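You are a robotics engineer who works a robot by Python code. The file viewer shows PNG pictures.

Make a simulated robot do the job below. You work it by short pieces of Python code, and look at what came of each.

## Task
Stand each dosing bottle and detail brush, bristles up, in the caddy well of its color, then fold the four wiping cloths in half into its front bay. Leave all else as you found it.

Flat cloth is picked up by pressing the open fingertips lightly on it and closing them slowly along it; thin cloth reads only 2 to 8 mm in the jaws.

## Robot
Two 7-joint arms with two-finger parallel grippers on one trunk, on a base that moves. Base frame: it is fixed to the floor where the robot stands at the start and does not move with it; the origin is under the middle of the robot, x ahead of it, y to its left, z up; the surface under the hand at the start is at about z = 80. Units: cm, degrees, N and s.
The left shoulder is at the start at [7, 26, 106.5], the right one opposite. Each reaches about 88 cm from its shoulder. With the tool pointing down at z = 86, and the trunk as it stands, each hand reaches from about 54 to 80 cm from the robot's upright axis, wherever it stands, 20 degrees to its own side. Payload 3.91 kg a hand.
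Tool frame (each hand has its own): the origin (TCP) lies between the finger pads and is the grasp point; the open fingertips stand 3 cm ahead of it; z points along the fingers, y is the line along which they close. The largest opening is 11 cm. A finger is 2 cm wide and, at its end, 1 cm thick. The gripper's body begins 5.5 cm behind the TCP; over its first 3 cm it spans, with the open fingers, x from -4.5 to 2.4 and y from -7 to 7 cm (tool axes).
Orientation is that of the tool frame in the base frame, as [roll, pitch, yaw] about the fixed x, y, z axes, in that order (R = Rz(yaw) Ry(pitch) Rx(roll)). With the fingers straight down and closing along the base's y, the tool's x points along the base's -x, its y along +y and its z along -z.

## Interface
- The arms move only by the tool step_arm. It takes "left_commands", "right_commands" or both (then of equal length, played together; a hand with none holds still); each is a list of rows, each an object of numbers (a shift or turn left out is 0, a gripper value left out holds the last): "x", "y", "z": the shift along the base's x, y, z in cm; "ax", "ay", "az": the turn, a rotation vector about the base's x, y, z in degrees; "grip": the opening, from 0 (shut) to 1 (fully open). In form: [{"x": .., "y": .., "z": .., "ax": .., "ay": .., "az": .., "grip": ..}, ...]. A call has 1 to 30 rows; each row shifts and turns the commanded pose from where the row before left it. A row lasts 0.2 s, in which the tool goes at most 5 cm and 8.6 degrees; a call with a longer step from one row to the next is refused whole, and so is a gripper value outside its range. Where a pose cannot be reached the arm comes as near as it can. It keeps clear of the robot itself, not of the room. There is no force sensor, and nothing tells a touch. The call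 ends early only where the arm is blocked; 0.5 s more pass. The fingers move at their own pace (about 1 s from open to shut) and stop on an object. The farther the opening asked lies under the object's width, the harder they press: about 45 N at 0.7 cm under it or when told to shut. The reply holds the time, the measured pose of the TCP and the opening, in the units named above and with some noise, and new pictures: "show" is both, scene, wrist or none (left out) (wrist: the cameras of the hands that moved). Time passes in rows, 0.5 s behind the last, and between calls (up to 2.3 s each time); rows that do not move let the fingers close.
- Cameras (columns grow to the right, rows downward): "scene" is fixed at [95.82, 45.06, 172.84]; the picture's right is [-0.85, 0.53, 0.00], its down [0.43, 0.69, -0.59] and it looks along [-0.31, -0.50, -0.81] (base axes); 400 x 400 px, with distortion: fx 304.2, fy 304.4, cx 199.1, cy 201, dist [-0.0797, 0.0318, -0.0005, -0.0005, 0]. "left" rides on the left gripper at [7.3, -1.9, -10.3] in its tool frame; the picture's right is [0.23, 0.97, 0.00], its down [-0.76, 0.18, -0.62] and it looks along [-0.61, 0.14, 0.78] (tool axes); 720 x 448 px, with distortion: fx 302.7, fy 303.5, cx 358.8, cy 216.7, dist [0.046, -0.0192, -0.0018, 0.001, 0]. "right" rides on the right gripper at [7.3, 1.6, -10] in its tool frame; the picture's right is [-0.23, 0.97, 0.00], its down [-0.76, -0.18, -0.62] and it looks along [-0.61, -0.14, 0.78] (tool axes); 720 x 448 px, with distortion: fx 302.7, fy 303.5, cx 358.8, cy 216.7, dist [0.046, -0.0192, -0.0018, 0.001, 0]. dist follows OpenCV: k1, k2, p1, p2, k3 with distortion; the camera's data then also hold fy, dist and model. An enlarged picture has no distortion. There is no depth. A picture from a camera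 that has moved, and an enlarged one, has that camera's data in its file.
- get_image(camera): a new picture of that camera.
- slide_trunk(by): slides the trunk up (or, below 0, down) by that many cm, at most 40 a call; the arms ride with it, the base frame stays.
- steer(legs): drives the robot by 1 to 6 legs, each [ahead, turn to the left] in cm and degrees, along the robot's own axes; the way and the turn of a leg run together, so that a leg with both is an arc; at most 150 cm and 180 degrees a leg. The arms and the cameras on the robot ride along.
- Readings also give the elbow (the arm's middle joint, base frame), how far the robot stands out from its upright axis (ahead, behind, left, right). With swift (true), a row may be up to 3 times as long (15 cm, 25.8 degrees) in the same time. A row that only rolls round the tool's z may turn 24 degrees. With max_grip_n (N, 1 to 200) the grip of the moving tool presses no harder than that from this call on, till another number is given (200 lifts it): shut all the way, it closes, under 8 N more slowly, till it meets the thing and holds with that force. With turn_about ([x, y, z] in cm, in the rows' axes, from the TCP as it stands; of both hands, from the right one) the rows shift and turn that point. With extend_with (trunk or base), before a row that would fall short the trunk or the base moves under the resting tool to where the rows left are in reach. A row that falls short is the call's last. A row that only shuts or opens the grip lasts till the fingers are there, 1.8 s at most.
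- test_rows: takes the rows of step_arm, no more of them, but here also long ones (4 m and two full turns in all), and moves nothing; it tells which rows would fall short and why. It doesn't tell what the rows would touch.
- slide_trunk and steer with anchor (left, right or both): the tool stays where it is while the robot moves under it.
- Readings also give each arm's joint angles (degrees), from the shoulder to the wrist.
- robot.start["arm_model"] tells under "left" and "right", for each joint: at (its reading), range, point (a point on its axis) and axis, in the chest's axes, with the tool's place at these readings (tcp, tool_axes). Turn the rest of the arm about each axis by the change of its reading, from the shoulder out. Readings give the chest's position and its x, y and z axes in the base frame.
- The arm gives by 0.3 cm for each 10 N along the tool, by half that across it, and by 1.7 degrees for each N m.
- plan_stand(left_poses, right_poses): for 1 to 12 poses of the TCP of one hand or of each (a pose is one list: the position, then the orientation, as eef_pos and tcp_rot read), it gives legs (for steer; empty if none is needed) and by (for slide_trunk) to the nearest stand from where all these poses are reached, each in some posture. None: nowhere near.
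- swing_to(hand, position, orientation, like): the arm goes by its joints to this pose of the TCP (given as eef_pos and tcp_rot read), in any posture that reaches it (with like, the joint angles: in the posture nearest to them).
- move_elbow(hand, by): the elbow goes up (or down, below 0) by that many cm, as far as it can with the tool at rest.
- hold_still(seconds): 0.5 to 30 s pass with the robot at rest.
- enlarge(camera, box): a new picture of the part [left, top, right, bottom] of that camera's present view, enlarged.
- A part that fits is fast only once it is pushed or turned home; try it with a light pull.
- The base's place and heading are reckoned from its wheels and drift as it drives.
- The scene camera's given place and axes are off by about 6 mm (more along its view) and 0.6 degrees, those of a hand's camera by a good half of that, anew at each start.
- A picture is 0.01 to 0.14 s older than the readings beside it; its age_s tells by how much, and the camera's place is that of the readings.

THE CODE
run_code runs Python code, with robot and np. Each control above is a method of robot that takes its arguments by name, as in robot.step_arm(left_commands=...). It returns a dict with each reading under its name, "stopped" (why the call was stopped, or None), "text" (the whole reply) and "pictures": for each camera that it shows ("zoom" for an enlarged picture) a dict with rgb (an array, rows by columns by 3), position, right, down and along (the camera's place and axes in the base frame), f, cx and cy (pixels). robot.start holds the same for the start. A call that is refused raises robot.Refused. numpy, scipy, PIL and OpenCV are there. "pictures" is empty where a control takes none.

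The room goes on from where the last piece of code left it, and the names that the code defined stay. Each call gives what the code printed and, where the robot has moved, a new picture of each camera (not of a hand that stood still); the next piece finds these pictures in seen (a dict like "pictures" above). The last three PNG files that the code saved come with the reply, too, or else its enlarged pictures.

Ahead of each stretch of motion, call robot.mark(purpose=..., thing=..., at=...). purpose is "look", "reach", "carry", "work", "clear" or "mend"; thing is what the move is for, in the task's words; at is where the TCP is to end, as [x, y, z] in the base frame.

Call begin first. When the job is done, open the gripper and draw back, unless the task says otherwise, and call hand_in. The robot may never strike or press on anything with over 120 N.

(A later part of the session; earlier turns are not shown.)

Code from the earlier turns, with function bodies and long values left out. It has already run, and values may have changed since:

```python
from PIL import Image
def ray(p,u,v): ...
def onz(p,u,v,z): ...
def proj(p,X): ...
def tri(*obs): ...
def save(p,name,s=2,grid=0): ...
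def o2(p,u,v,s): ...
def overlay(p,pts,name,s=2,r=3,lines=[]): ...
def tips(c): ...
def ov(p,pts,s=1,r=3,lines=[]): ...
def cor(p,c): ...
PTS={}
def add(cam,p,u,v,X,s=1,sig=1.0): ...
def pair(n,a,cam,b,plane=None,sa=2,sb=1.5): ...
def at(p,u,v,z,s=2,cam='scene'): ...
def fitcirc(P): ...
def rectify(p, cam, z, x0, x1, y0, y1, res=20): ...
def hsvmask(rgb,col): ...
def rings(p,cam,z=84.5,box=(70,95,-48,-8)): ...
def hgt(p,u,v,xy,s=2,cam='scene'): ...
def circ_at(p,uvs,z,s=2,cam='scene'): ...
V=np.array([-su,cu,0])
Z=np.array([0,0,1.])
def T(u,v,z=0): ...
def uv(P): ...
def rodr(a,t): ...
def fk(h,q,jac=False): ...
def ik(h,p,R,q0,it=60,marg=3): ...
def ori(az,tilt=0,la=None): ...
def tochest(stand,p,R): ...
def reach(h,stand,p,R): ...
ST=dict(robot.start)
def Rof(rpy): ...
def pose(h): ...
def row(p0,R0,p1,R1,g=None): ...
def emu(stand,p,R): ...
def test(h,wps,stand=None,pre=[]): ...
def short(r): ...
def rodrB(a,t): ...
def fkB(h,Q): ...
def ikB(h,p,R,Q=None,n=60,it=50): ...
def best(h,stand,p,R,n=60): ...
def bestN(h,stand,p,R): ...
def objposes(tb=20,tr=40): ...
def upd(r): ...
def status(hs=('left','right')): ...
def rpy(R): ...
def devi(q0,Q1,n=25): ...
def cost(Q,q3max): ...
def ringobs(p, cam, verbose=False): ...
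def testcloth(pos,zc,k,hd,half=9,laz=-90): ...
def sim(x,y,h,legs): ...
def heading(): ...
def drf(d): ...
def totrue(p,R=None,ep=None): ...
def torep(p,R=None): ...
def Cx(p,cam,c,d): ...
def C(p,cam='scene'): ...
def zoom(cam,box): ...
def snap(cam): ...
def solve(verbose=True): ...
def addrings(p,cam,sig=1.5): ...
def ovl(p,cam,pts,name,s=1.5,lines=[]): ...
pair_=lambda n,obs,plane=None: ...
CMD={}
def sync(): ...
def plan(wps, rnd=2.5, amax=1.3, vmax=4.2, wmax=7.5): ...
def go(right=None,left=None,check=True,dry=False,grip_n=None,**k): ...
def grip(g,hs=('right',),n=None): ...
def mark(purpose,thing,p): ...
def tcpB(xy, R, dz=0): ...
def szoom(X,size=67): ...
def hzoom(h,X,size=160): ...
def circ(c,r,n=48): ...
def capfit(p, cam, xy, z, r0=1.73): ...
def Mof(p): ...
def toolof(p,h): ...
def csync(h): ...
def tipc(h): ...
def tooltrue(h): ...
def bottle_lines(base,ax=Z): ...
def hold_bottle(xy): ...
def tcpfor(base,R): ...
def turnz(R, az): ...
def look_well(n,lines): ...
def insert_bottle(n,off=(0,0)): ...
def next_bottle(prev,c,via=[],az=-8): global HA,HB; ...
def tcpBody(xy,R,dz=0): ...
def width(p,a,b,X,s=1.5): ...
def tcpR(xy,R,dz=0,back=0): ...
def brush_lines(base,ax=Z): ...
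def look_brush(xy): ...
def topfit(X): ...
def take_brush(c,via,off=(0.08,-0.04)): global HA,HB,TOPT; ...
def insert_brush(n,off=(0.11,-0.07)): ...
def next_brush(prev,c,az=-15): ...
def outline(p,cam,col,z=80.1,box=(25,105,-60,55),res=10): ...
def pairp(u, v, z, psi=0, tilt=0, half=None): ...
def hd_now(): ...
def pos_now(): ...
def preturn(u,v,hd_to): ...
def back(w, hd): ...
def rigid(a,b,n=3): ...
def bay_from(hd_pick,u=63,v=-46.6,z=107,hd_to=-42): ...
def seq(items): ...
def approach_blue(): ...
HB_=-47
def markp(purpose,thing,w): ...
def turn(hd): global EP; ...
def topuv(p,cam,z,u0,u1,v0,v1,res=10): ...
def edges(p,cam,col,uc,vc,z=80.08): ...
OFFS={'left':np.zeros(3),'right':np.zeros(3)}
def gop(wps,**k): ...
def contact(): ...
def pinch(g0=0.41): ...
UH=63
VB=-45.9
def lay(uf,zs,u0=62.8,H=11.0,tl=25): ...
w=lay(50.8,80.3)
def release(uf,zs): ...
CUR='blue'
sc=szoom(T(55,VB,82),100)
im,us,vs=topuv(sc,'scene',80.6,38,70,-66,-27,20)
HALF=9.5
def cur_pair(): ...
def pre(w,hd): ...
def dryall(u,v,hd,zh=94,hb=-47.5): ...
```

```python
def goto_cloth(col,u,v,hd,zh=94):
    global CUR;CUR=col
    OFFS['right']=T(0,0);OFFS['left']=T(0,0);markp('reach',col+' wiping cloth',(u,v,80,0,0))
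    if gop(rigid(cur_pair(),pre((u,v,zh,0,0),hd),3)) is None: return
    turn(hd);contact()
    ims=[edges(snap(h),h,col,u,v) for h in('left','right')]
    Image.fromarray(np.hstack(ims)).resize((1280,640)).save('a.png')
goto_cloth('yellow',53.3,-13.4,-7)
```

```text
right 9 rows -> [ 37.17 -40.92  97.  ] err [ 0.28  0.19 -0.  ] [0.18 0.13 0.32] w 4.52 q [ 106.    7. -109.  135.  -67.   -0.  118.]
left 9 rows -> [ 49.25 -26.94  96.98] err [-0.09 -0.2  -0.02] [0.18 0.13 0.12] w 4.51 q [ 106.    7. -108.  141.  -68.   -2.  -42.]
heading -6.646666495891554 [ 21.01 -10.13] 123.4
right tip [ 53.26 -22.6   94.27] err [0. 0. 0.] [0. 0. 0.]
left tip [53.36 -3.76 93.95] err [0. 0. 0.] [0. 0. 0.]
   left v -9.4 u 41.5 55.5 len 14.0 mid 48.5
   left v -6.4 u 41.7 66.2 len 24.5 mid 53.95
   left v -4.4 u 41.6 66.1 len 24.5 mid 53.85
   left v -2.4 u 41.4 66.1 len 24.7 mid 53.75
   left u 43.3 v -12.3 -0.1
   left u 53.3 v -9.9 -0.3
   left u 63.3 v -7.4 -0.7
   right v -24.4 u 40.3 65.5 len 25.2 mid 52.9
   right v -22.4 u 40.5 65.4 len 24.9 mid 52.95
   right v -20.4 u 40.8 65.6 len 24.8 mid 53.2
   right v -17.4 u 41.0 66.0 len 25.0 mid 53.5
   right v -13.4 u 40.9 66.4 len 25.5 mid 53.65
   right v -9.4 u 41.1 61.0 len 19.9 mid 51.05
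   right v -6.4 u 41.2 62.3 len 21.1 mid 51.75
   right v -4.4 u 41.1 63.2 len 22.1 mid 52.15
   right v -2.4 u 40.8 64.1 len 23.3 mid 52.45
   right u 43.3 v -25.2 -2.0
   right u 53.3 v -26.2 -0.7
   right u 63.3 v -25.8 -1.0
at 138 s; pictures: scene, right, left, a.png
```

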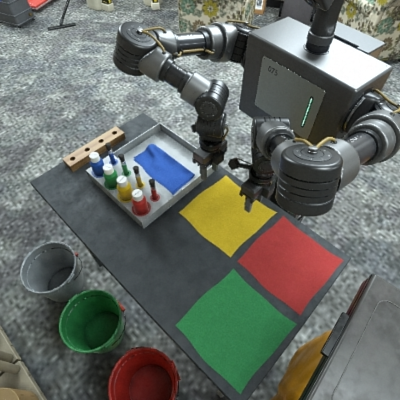

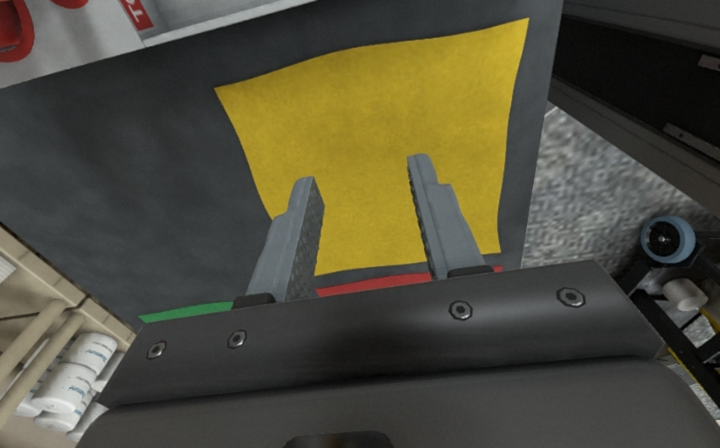

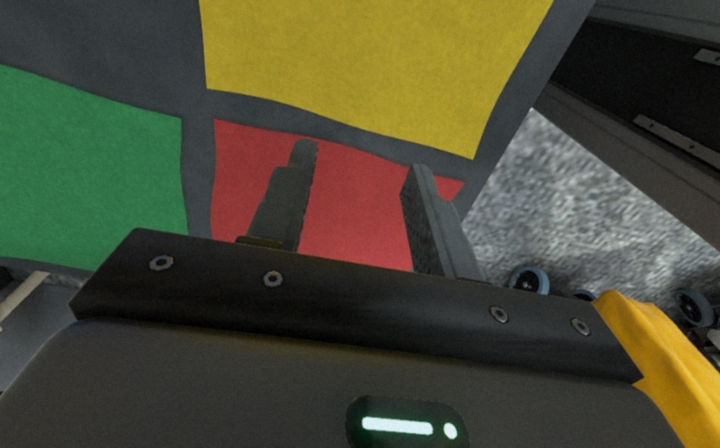

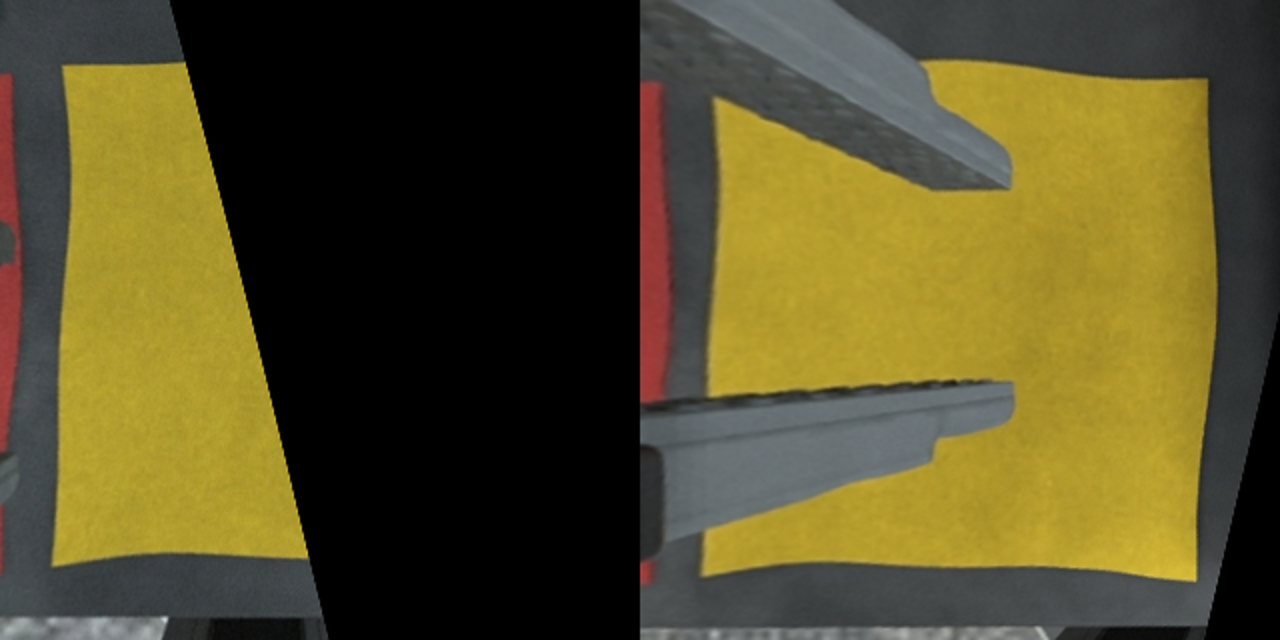

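```python
def press(u,v,rt,lt,zt=79.92):
    for h,t,sg in(('right',rt,-1),('left',lt,1)):
        OFFS[h]=T(t[0]-u,t[1]-(v+sg*HALF),CMD[h][0][2]-ST[h+'_eef_pos'][2])
    print(OFFS)
    if gop([(u,v,84,0,0),(u,v,81.3,0,0),(u,v,zt,0,0,None,0.6)],grip_n=200) is None: return
    e=contact();return e
e=press(53.3,-13.4,(53.1,-23.0),(53.85,-3.6))
if e and all(0.1<x<0.55 for x in e.values()):
    pinch()
    for h in('left','right'): edges(snap(h),h,CUR,53.3,-13.4)
save(szoom(T(53.3,-13.4,82),100),'a.png')
```

```text
{'left': array([ 0.46,  0.42, -0.05]), 'right': array([-0.17, -0.14,  0.34])}
right 8 rows -> [ 53.36 -22.84  83.15] err [ 0.21  0.22 -0.11] [0.07 0.12 0.22] w 4.52 q [  87.    5. -121.  123.  -64.  -19.  107.]
left 8 rows -> [53.69 -3.83 83.14] err [-0.1  -0.26  0.27] [ 0.12 -0.07  0.02] w 4.51 q [  86.    6. -121.  127.  -67.  -22.  -56.]
right tip [ 53.12 -23.    80.46] err [ 0.02 -0.    0.2 ] [0.13 0.02 0.2 ]
left tip [53.82 -3.66 80.03] err [-0.04 -0.06  0.16] [ 0.06 -0.14  0.02]
widths 0.22 0.21 t 144.2
right tip [ 53.06 -22.93  80.46] err [-0.05  0.07  0.21] [-0.04 -0.34  0.44]
left tip [53.77 -3.65 80.02] err [-0.08 -0.05  0.15] [-0.03 -0.02 -0.26]
   left v -9.4 u 43.2 58.7 len 15.5 mid 50.95
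   left v -6.4 u 43.4 64.0 len 20.6 mid 53.7
   left v -4.4 u 43.3 64.1 len 20.8 mid 53.7
   left v -2.4 u 43.0 64.2 len 21.2 mid 53.6
   left u 43.3 v -13.0 -0.1
   left u 53.3 v -10.7 -4.7
   left u 63.3 v -8.2 -1.3
   right v -24.4 u 42.4 61.4 len 19.0 mid 51.9
   right v -22.4 u 42.5 61.6 len 19.1 mid 52.05
   right v -20.4 u 42.7 62.1 len 19.4 mid 52.4
   right v -17.4 u 42.7 62.9 len 20.2 mid 52.8
   right u 43.3 v -25.2 -14.5
   right u 53.3 v -25.7 -23.2
   right u 63.3 v -16.0 -14.2
at 144 s; pictures: scene, right, left, a.png
```

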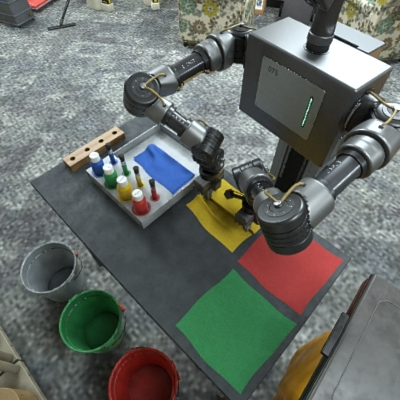

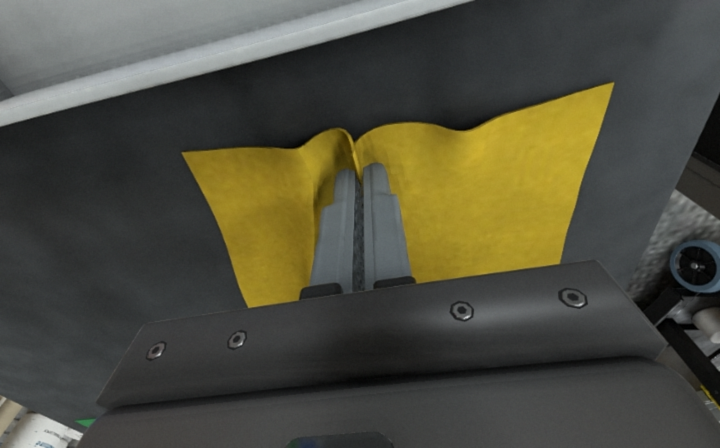

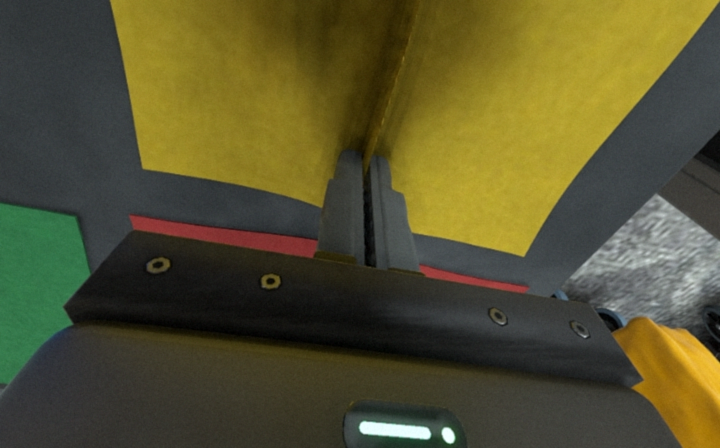

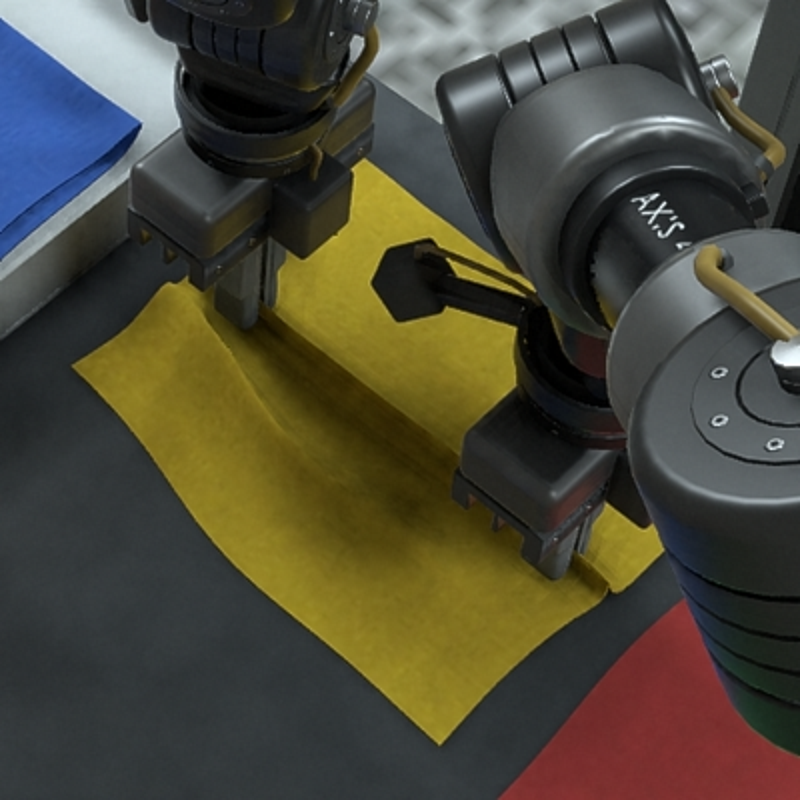

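```python
def gop(wps,**k):
    Rr=[];Ll=[]
    for w in wps:
        w=list(w)+[None]*(7-len(w));r_,l_=pairp(*w[:5]);A=rodr(Z,np.radians(w[3]))
        Rr.append((r_[0]+A@OFFS['right'],r_[1],w[5],w[6]));Ll.append((l_[0]+A@OFFS['left'],l_[1],w[5],w[6]))
    return go(right=Rr,left=Ll,**k)
def lift(u,v,n=4):
    tgt=bay_from(hd_now(),UH,VB,107,HB_);markp('work',CUR+' wiping cloth',tgt);up=(u,v,94,0,0)
    r=gop([(u,v,84,0,0,None,2),(*up,None,2.8)]+rigid(up,tgt,n),vmax=3.2,amax=0.9,wmax=6)
    print(ST['right_width'],ST['left_width']);save(szoom(T(tgt[0],tgt[1],101),140),'a.png');return r
HB_=-47.5;UH=62
lift(53.3,-13.4);
```

```text
right 19 rows -> [ 81.77 -17.46 110.17] err [ 0.17  0.31 -0.17] [ 0.12  0.16 -0.02] w 0.22 q [ 117.  -13. -128.   54.  -68.   46.   20.]
left 19 rows -> [ 69.39  -2.87 110.12] err [ 0.07 -0.31  0.17] [ 0.02 -0.14 -0.22] w 0.21 q [ 122.   18. -110.  112.  -70.   25.  -40.]
0.22 0.21
at 149 s; pictures: scene, right, left, a.png
```

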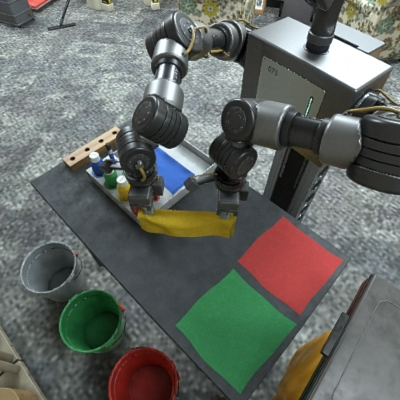

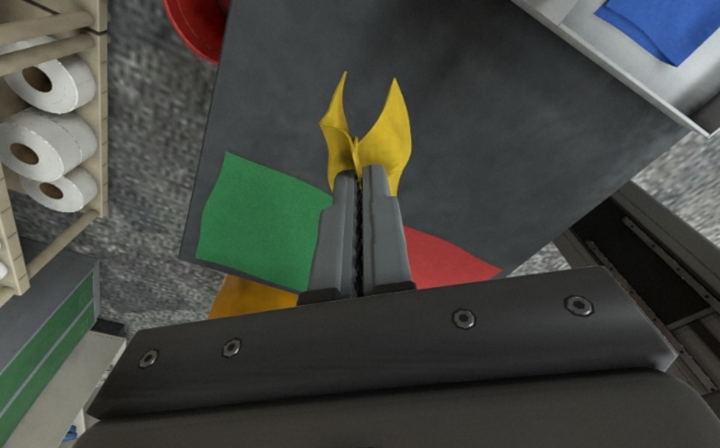

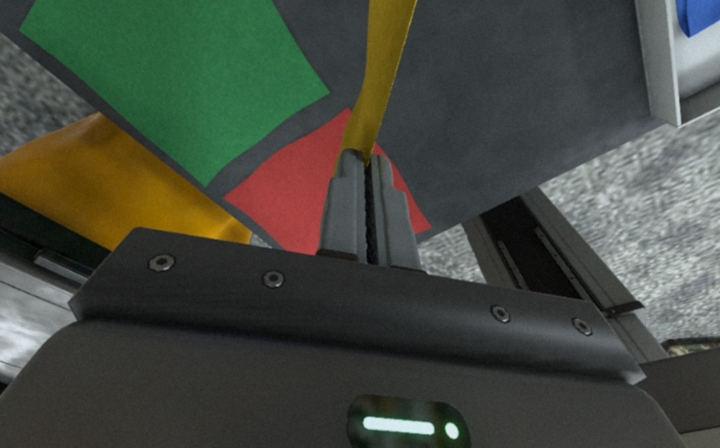

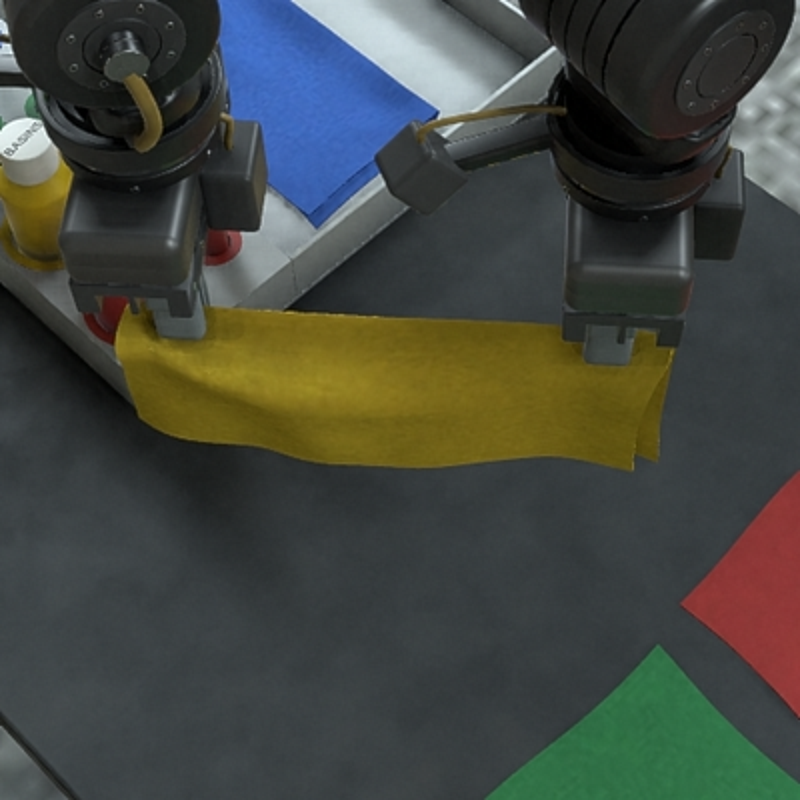

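```python
def to_bay():
    markp('carry',CUR+' wiping cloth',(UH,VB,107,0,0))
    turn(HB_);print(ST['right_width'],ST['left_width']);contact()
    sc=szoom(T(60,VB,97),110);ovl(sc,'scene',tipc('left')+tipc('right'),'a.png',2)
    ovl(zoom('right',[170,0,600,270]),'right',[PTS[k] for k in('dc','dc2','dc3','bs','gs','cc')],'b.png',1.5)
to_bay()
```

```text
heading -47.6662603746964 [ 20.98 -10.18] 123.4
0.22 0.21
right tip [ 61.94 -55.59 107.18] err [0. 0. 0.] [0. 0. 0.]
left tip [ 62.5  -36.22 107.11] err [-0.03  0.01  0.01] [ 0.    0.01 -0.01]
at 153 s; pictures: scene, right, left, a.png, b.png
```

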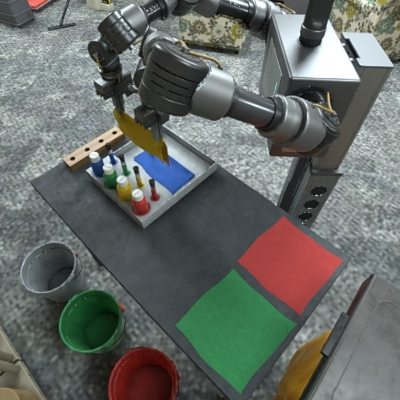

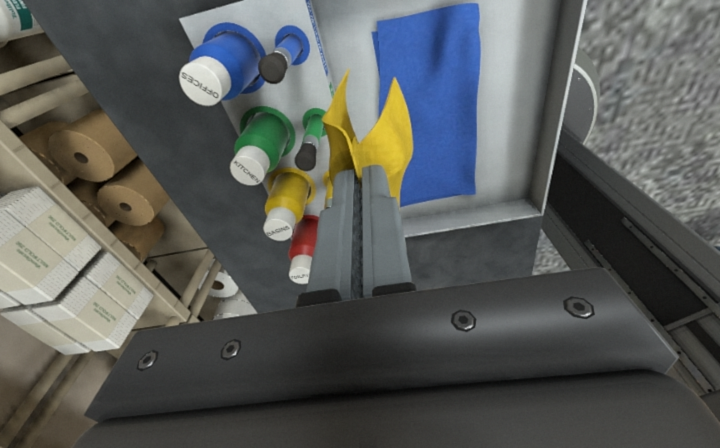

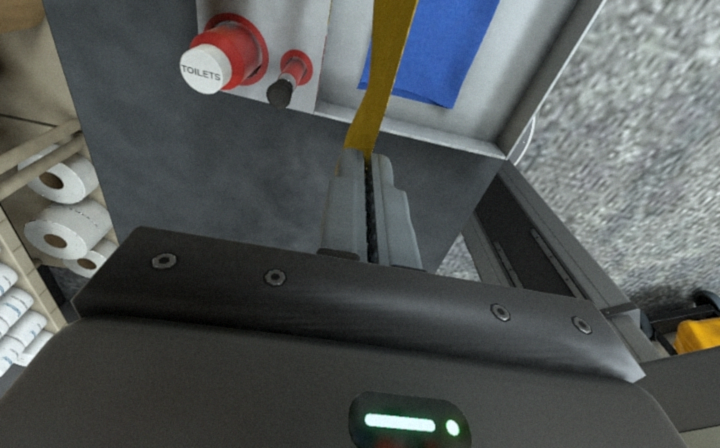

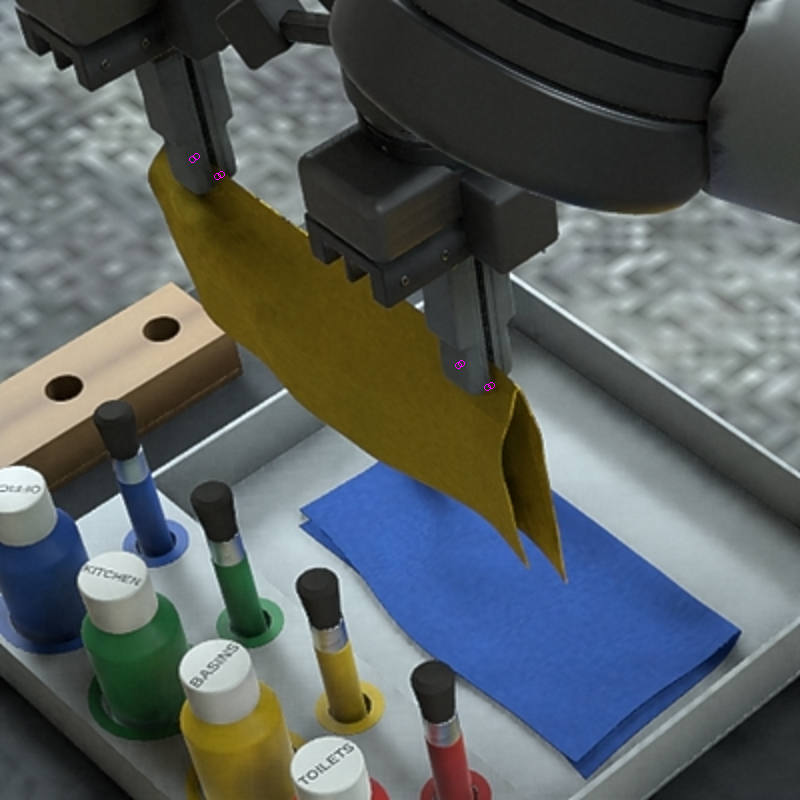

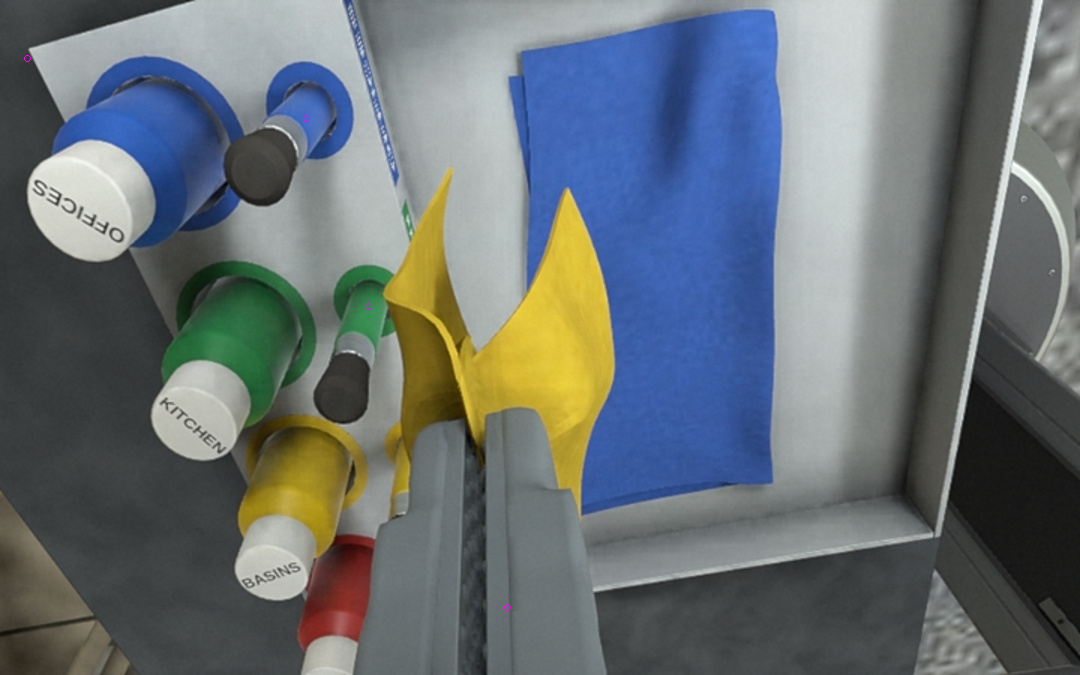

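```python
def lay(uf,zs,u0=63.4,zt=91.6,tl=25):
    return [(u0,VB,zt+3,0,0),(u0-0.6,VB,zt+0.4,0,0,None,2),(u0-4.4,VB,zt-1.3,0,6,None,2),(uf+5.3,VB,zs+6.2,0,15,None,2),(uf+2.2,VB,zs+3.2,0,tl-3,None,2),(uf,VB,zs+1.5,0,tl,None,1.6)]
def align():
    for h,du in(('right',0),('left',0.35)):
        o=uv(OFFS[h]);OFFS[h]=T(du,o[1],o[2])
    m=(uv(OFFS['right'])[1]+uv(OFFS['left'])[1])/2
    for h in OFFS: OFFS[h]=OFFS[h]-m*V
align();w=lay(50.5,80.9);markp('work',CUR+' wiping cloth',w[-1])
gop(w,vmax=3.2,amax=0.9,rnd=1.5);contact()
save(szoom(T(55,VB,84),100),'a.png')
```

```text
right 17 rows -> [ 49.46 -55.44  85.4 ] err [ 0.18  0.21 -0.06] [-0.07  0.29 -0.18] w 0.22 q [  89.   23. -119.  105.  -39.  -21.   27.]
left 17 rows -> [ 49.31 -36.44  85.08] err [-0.21 -0.3   0.01] [-0.    0.    0.12] w 0.21 q [  93.  -21. -126.  107.  -79.  -10.   -4.]
right tip [ 50.56 -55.56  82.77] err [0.07 0.05 0.04] [-0.02  0.21 -0.22]
left tip [ 50.64 -36.35  82.44] err [-0.21 -0.15  0.09] [ 0.01 -0.08  0.05]
at 157 s; pictures: scene, right, left, a.png
```

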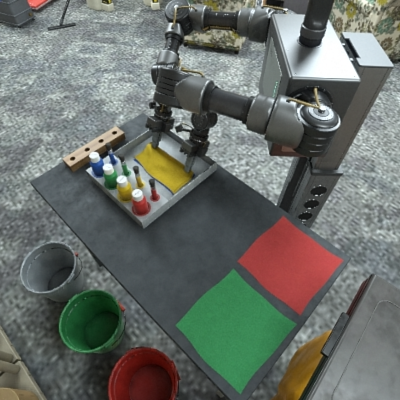

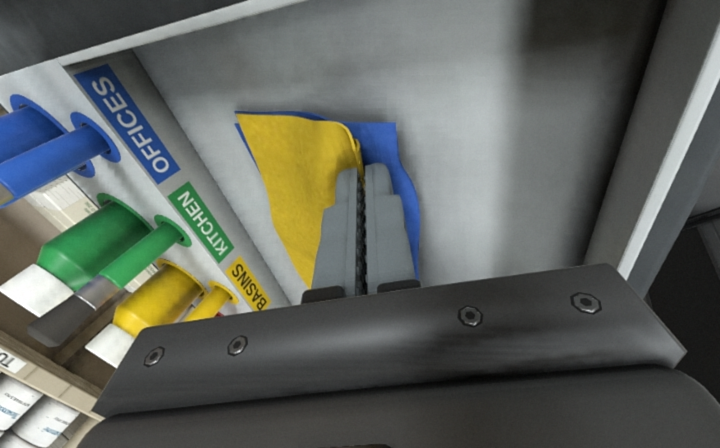

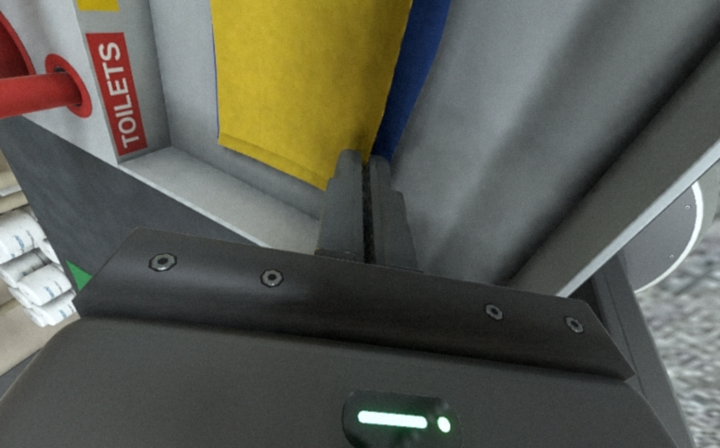

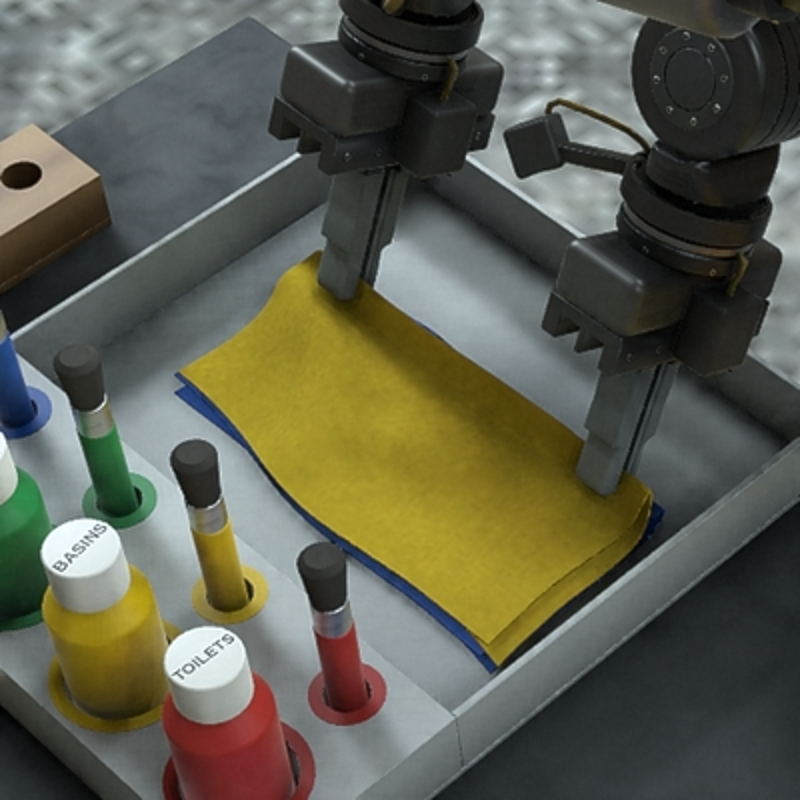

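```python
release(50.5,80.9)
sc=szoom(T(55,VB,82),100);save(sc,'a.png')
im,us,vs=topuv(sc,'scene',81.2,38,70,-66,-27,20);Image.fromarray(im).save('b.png')
csync('left');csync('right');OFFS['right']=T(0,0);OFFS['left']=T(0,0)
for hd in(20,26,32): dryall(53.3,14,hd)
```

```text
right width 2.12 err [ 0.17  0.1  -0.09]
left width 2.11 err [-0.23 -0.16  0.  ]
right 7 rows -> [ 49.24 -55.49  97.23] err [ 0.2   0.17 -0.01] [-0.49 -0.12 -0.18] w 4.52 q [ 107.   10. -117.   96.  -65.   13.   38.]
left 7 rows -> [ 49.1  -36.31  96.88] err [-0.22 -0.16  0.03] [ 0.02 -0.1  -0.18] w 4.51 q [ 107.    1. -110.  120.  -65.    5.  -16.]
20 36 rows; test: every row is in reach
26 37 rows; test: every row is in reach
32 39 rows; test: every row is in reach
at 160 s; pictures: scene, right, left, a.png, b.png
```

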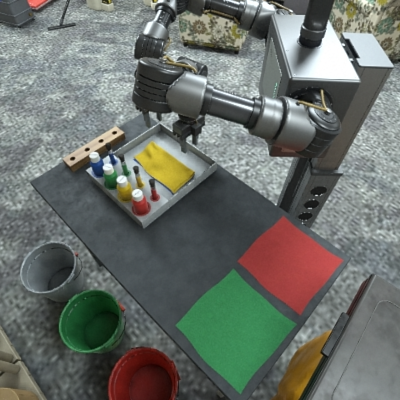

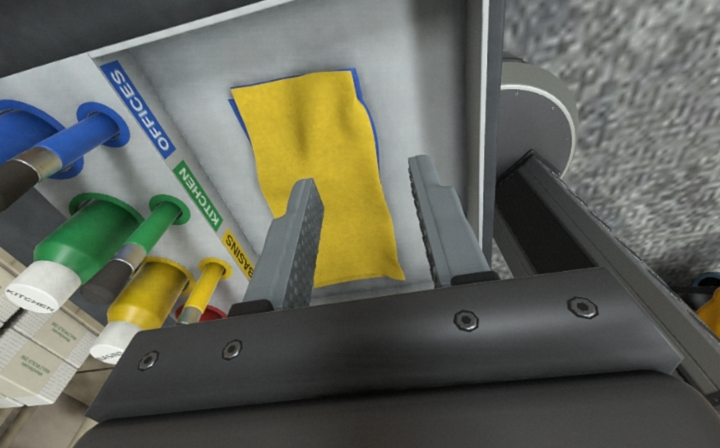

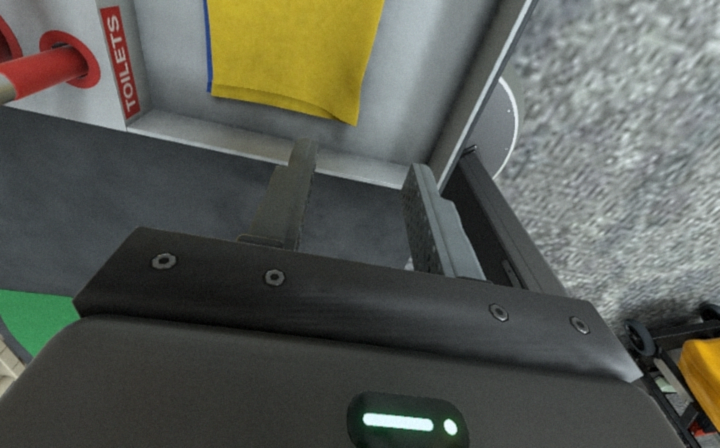

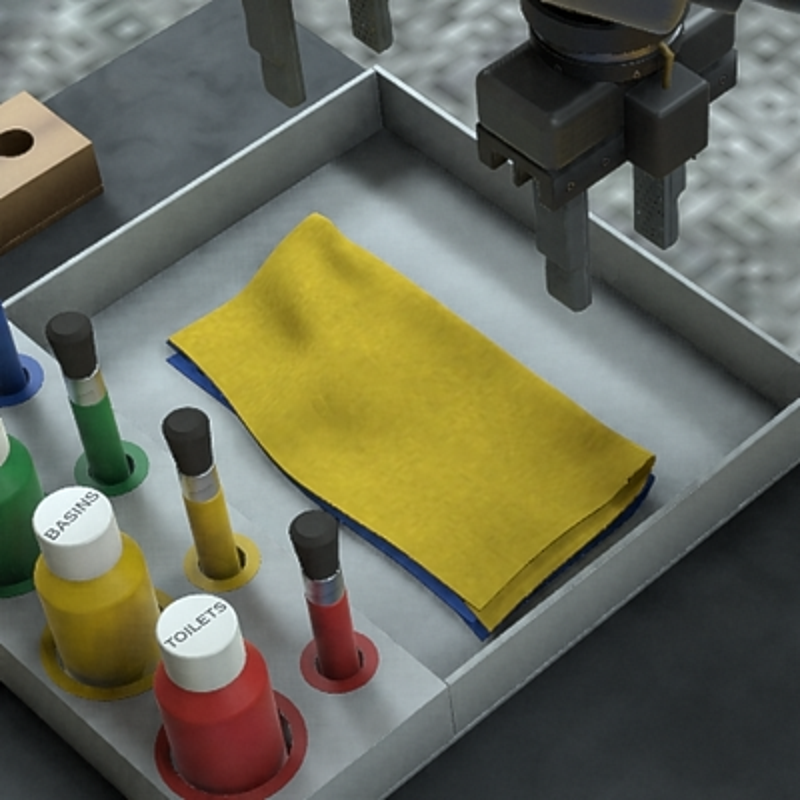

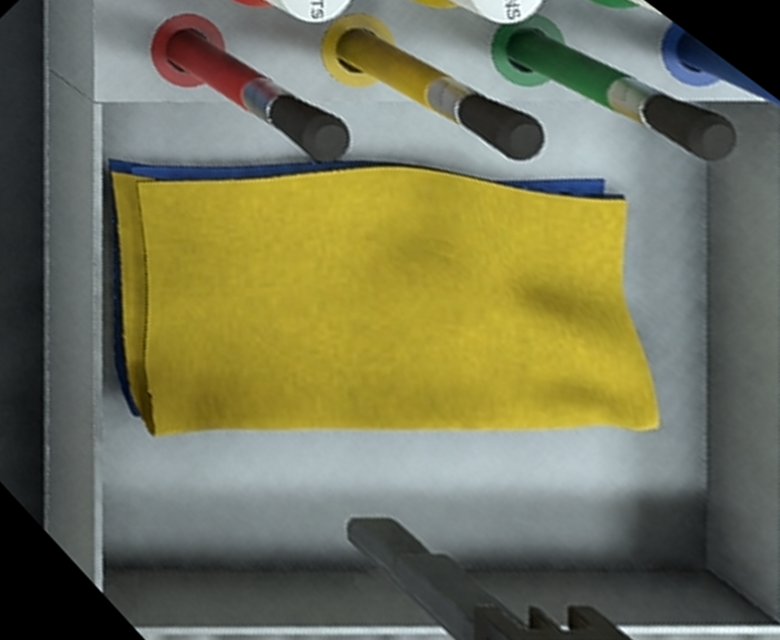

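```python
goto_cloth('red',53.3,14,22);status()
```

```text
right 13 rows -> [ 46.15 -35.11  96.88] err [ 0.15  0.2  -0.12] [ 0.39 -0.22  0.17] w 4.52 q [ 104.   -6. -105.  118.  -68.    5.  145.]
left 13 rows -> [ 63.59 -28.87  96.96] err [-0.12 -0.24 -0.04] [ 0.17  0.11 -0.03] w 4.51 q [ 111.   25. -121.  126.  -62.    4. -106.]
heading 23.149945031137257 [ 21.04 -10.14] 123.35
right tip [52.59  5.11 94.27] err [0. 0. 0.] [0. 0. 0.]
left tip [52.9  24.19 93.81] err [0. 0. 0.] [0. 0. 0.]
   left v 18 u 41.4 52.7 len 11.3 mid 47.05
   left v 21 u 41.5 64.0 len 22.5 mid 52.75
   left v 23 u 41.5 65.9 len 24.4 mid 53.7
   left v 25 u 41.2 65.9 len 24.7 mid 53.55
   left u 43.3 v 15.6 27.4
   left u 53.3 v 18.2 27.2
   left u 63.3 v 20.9 26.8
   right v 3 u 40.2 65.2 len 25.0 mid 52.7
   right v 5 u 40.4 65.2 len 24.8 mid 52.8
   right v 7 u 40.7 65.3 len 24.6 mid 53.0
   right v 10 u 40.9 65.8 len 24.9 mid 53.35
   right v 14 u 40.8 66.2 len 25.4 mid 53.5
   right v 18 u 41.0 60.1 len 19.1 mid 50.55
   right v 21 u 41.1 61.4 len 20.3 mid 51.25
   right v 23 u 41.0 62.3 len 21.3 mid 51.65
   right v 25 u 40.7 63.1 len 22.4 mid 51.9
   right u 43.3 v 2.3 23.9
   right u 53.3 v 1.4 26.7
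   right u 63.3 v 1.8 26.6
left [52.33 24.45 96.96] [179.8, 0.0, -74.8] w 4.51 [110.7, 25.2, -120.6, 125.5, -62.1, 3.5, -105.8] elb [ 42.29  42.77 134.4 ]
right [52.56  5.78 96.85] [179.8, 0.4, -74.7] w 4.52 [104.1, -5.9, -105.2, 117.8, -68.4, 4.6, 144.7] elb [ 68.15 -10.1  131.7 ]
t 166.2 base [22.41, -4.44, 37.1] chest [22.47, -4.58, 123.35]
at 166 s; pictures: scene, right, left, a.png
```

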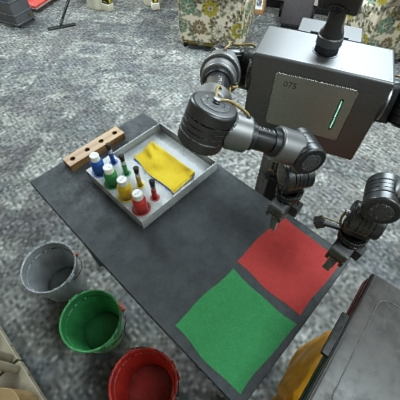

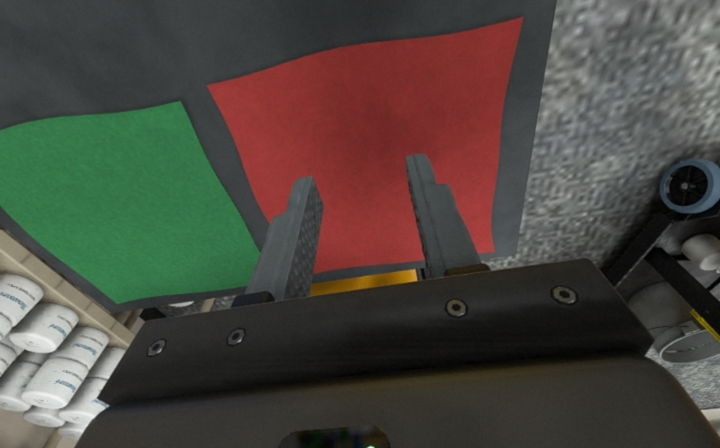

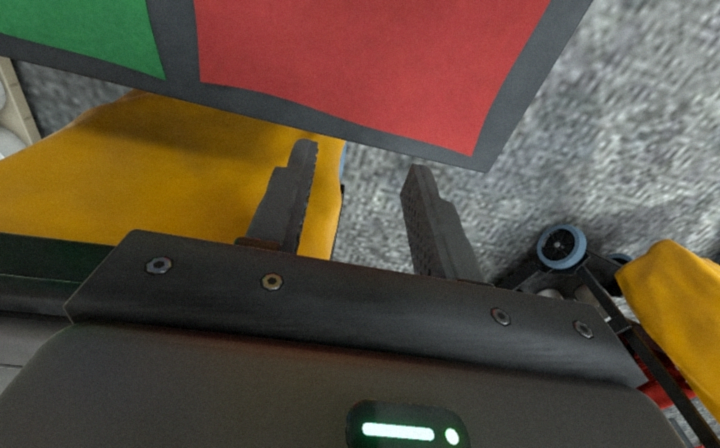

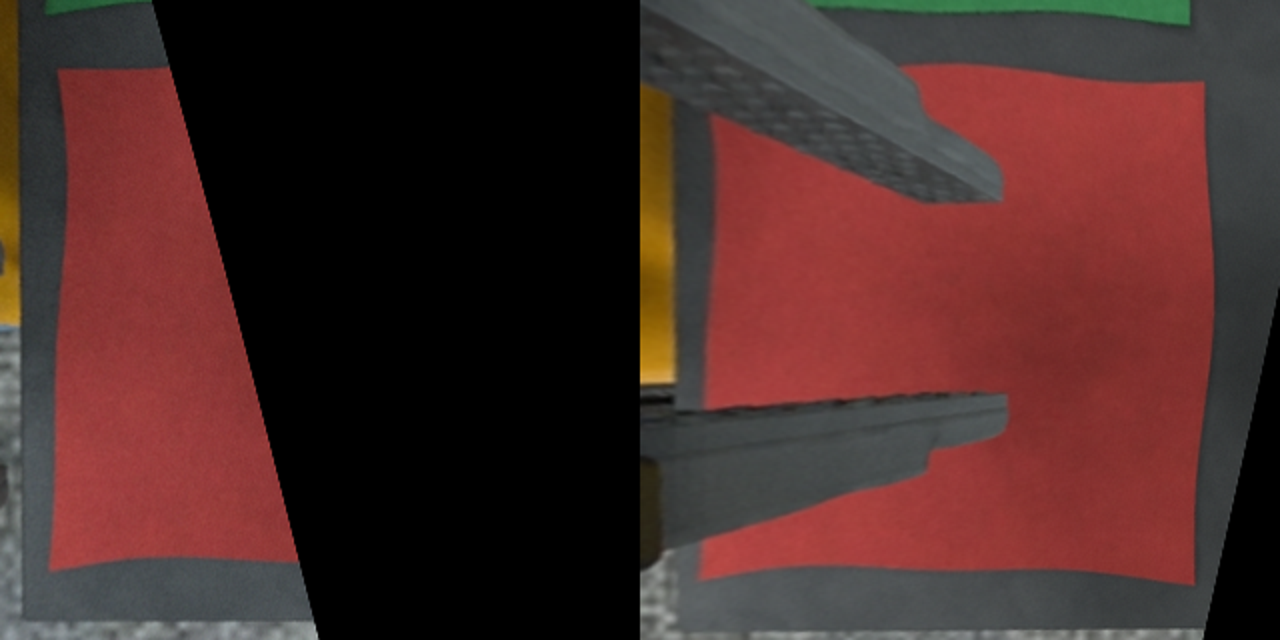

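```python
e=press(53.3,14.1,(53.0,4.6),(53.7,23.8))
if e and all(0.08<x<0.55 for x in e.values()):
    pinch()
    for h in('left','right'): edges(snap(h),h,CUR,53.3,14.1)
    save(snap('right'),'b.png',1.2);save(snap('left'),'c.png',1.2)
    if min(ST['right_width'],ST['left_width'])>0.15: lift(53.3,14.1,6)
```

```text
{'left': array([ 0.34,  0.29, -0.15]), 'right': array([-0.29, -0.07,  0.42])}
right 8 rows -> [53.3   4.89 83.15] err [ 0.22  0.35 -0.19] [ 0.02 -0.1   0.02] w 4.51 q [  88.   -8. -119.  107.  -63.  -10.  137.]
left 8 rows -> [53.55 23.55 83.13] err [-0.09 -0.28  0.36] [ 0.12 -0.07  0.02] w 4.51 q [  90.   22. -123.  112.  -59.  -12. -116.]
right tip [53.    4.68 80.54] err [-0.01  0.08  0.2 ] [ 0.07 -0.22 -0.01]
left tip [53.7  23.76 79.94] err [-0.01 -0.04  0.17] [ 0.04 -0.17  0.05]
widths 0.21 0.21 t 172.7
right tip [52.86  4.63 80.54] err [-0.13  0.02  0.2 ] [ 0.06  0.18 -0.22]
left tip [53.65 23.74 79.93] err [-0.06 -0.07  0.16] [ 0.12 -0.16 -0.05]
   left v 18.1 u 43.2 59.0 len 15.8 mid 51.1
   left v 21.1 u 43.3 64.5 len 21.2 mid 53.9
   left v 23.1 u 43.2 64.3 len 21.1 mid 53.75
   left v 25.1 u 42.9 64.3 len 21.4 mid 53.6
   left u 43.3 v 14.4 27.3
   left u 53.3 v 16.8 22.7
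   left u 63.3 v 19.2 26.9
   right v 3.1 u 42.2 63.6 len 21.4 mid 52.9
   right v 5.1 u 42.4 63.6 len 21.2 mid 53.0
   right v 7.1 u 42.7 63.7 len 21.0 mid 53.2
   right v 10.1 u 42.7 64.2 len 21.5 mid 53.45
   right u 43.3 v 2.2 13.2
   right u 53.3 v 1.5 4.4
   right u 63.3 v 1.7 13.1
right 20 rows -> [ 77.34  13.64 110.04] err [ 0.1   0.4  -0.38] [0.13 0.29 0.03] w 0.21 q [ 119.  -13. -130.   58.  -63.   48.   25.]
left 20 rows -> [ 59.27  20.05 110.04] err [ 0.07 -0.26  0.19] [-0.15 -0.49  0.43] w 0.21 q [ 122.   18. -109.  112.  -70.   24.  -39.]
0.21 0.21
at 178 s; pictures: scene, right, left, b.png, c.png, a.png
```

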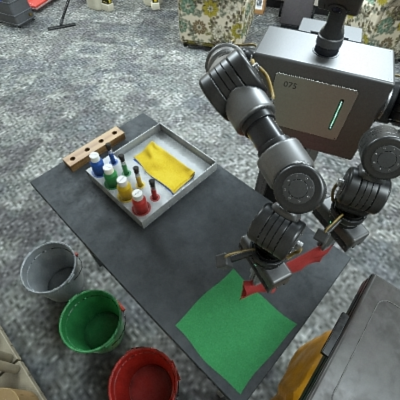

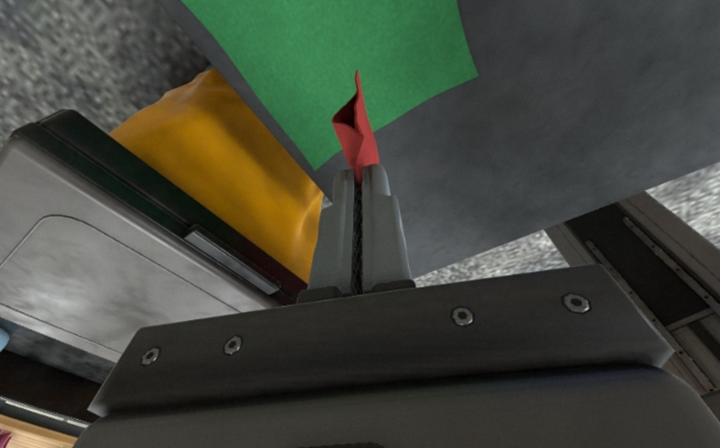

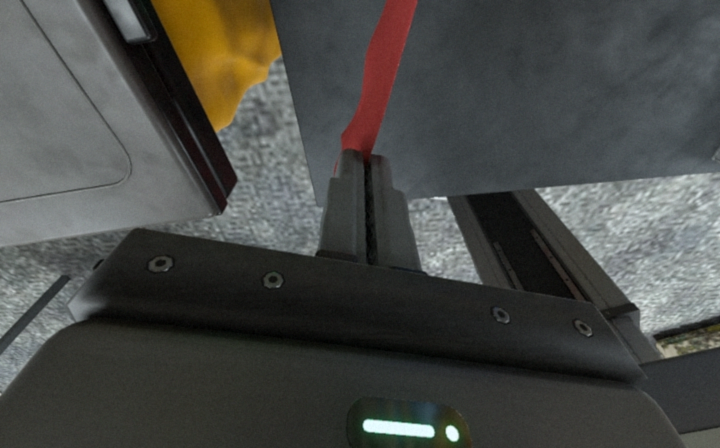

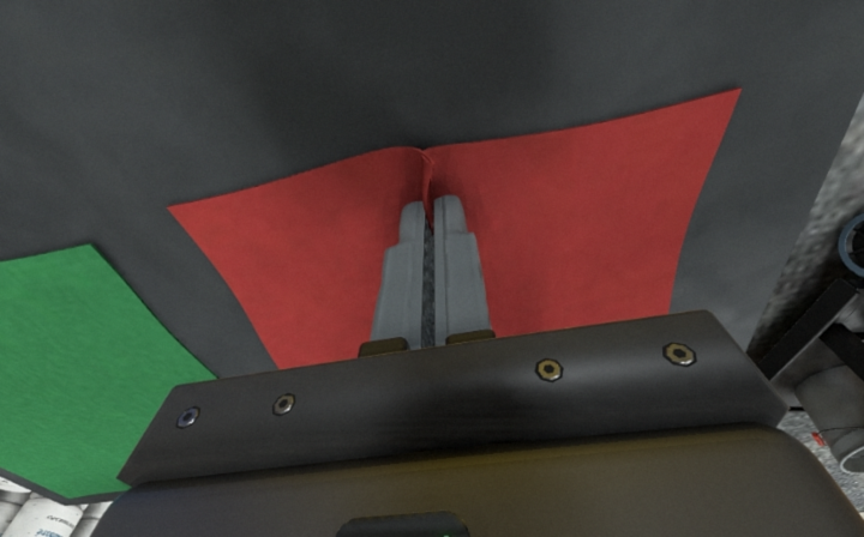

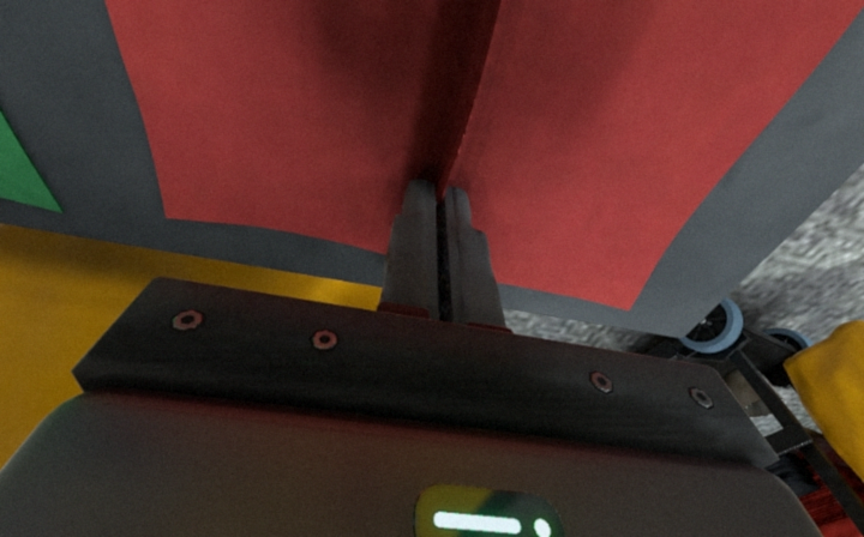

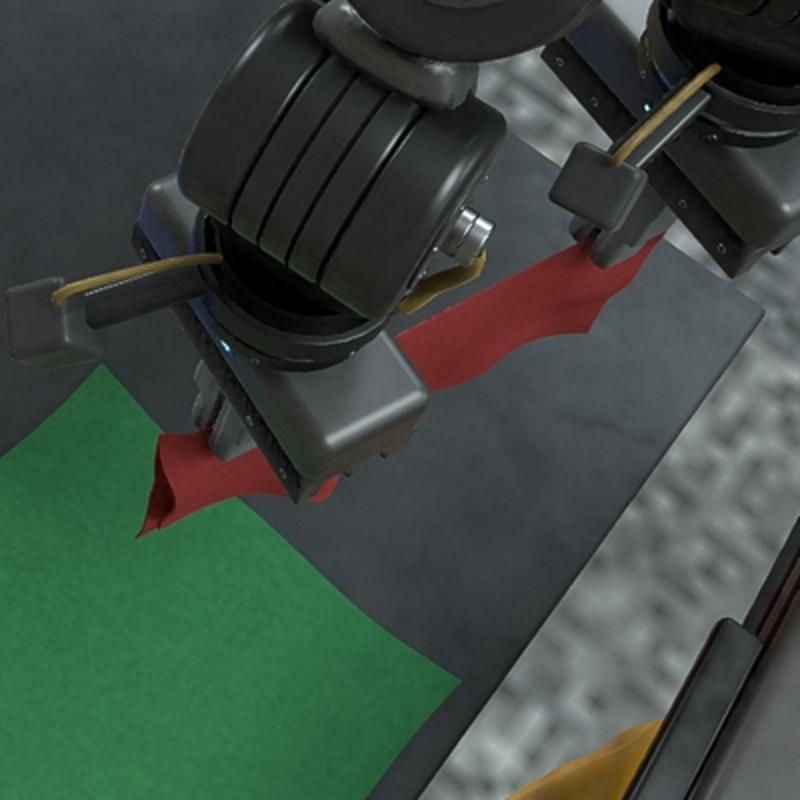

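```python
to_bay()
```

```text
heading -48.07465770320456 [ 21.02 -10.16] 123.35
0.21 0.21
right tip [ 61.42 -55.86 107.23] err [0. 0. 0.] [0. 0. 0.]
left tip [ 62.15 -36.58 107.11] err [ 0.    0.01 -0.  ] [-0.01  0.   -0.01]
at 183 s; pictures: scene, right, left, a.png, b.png
```

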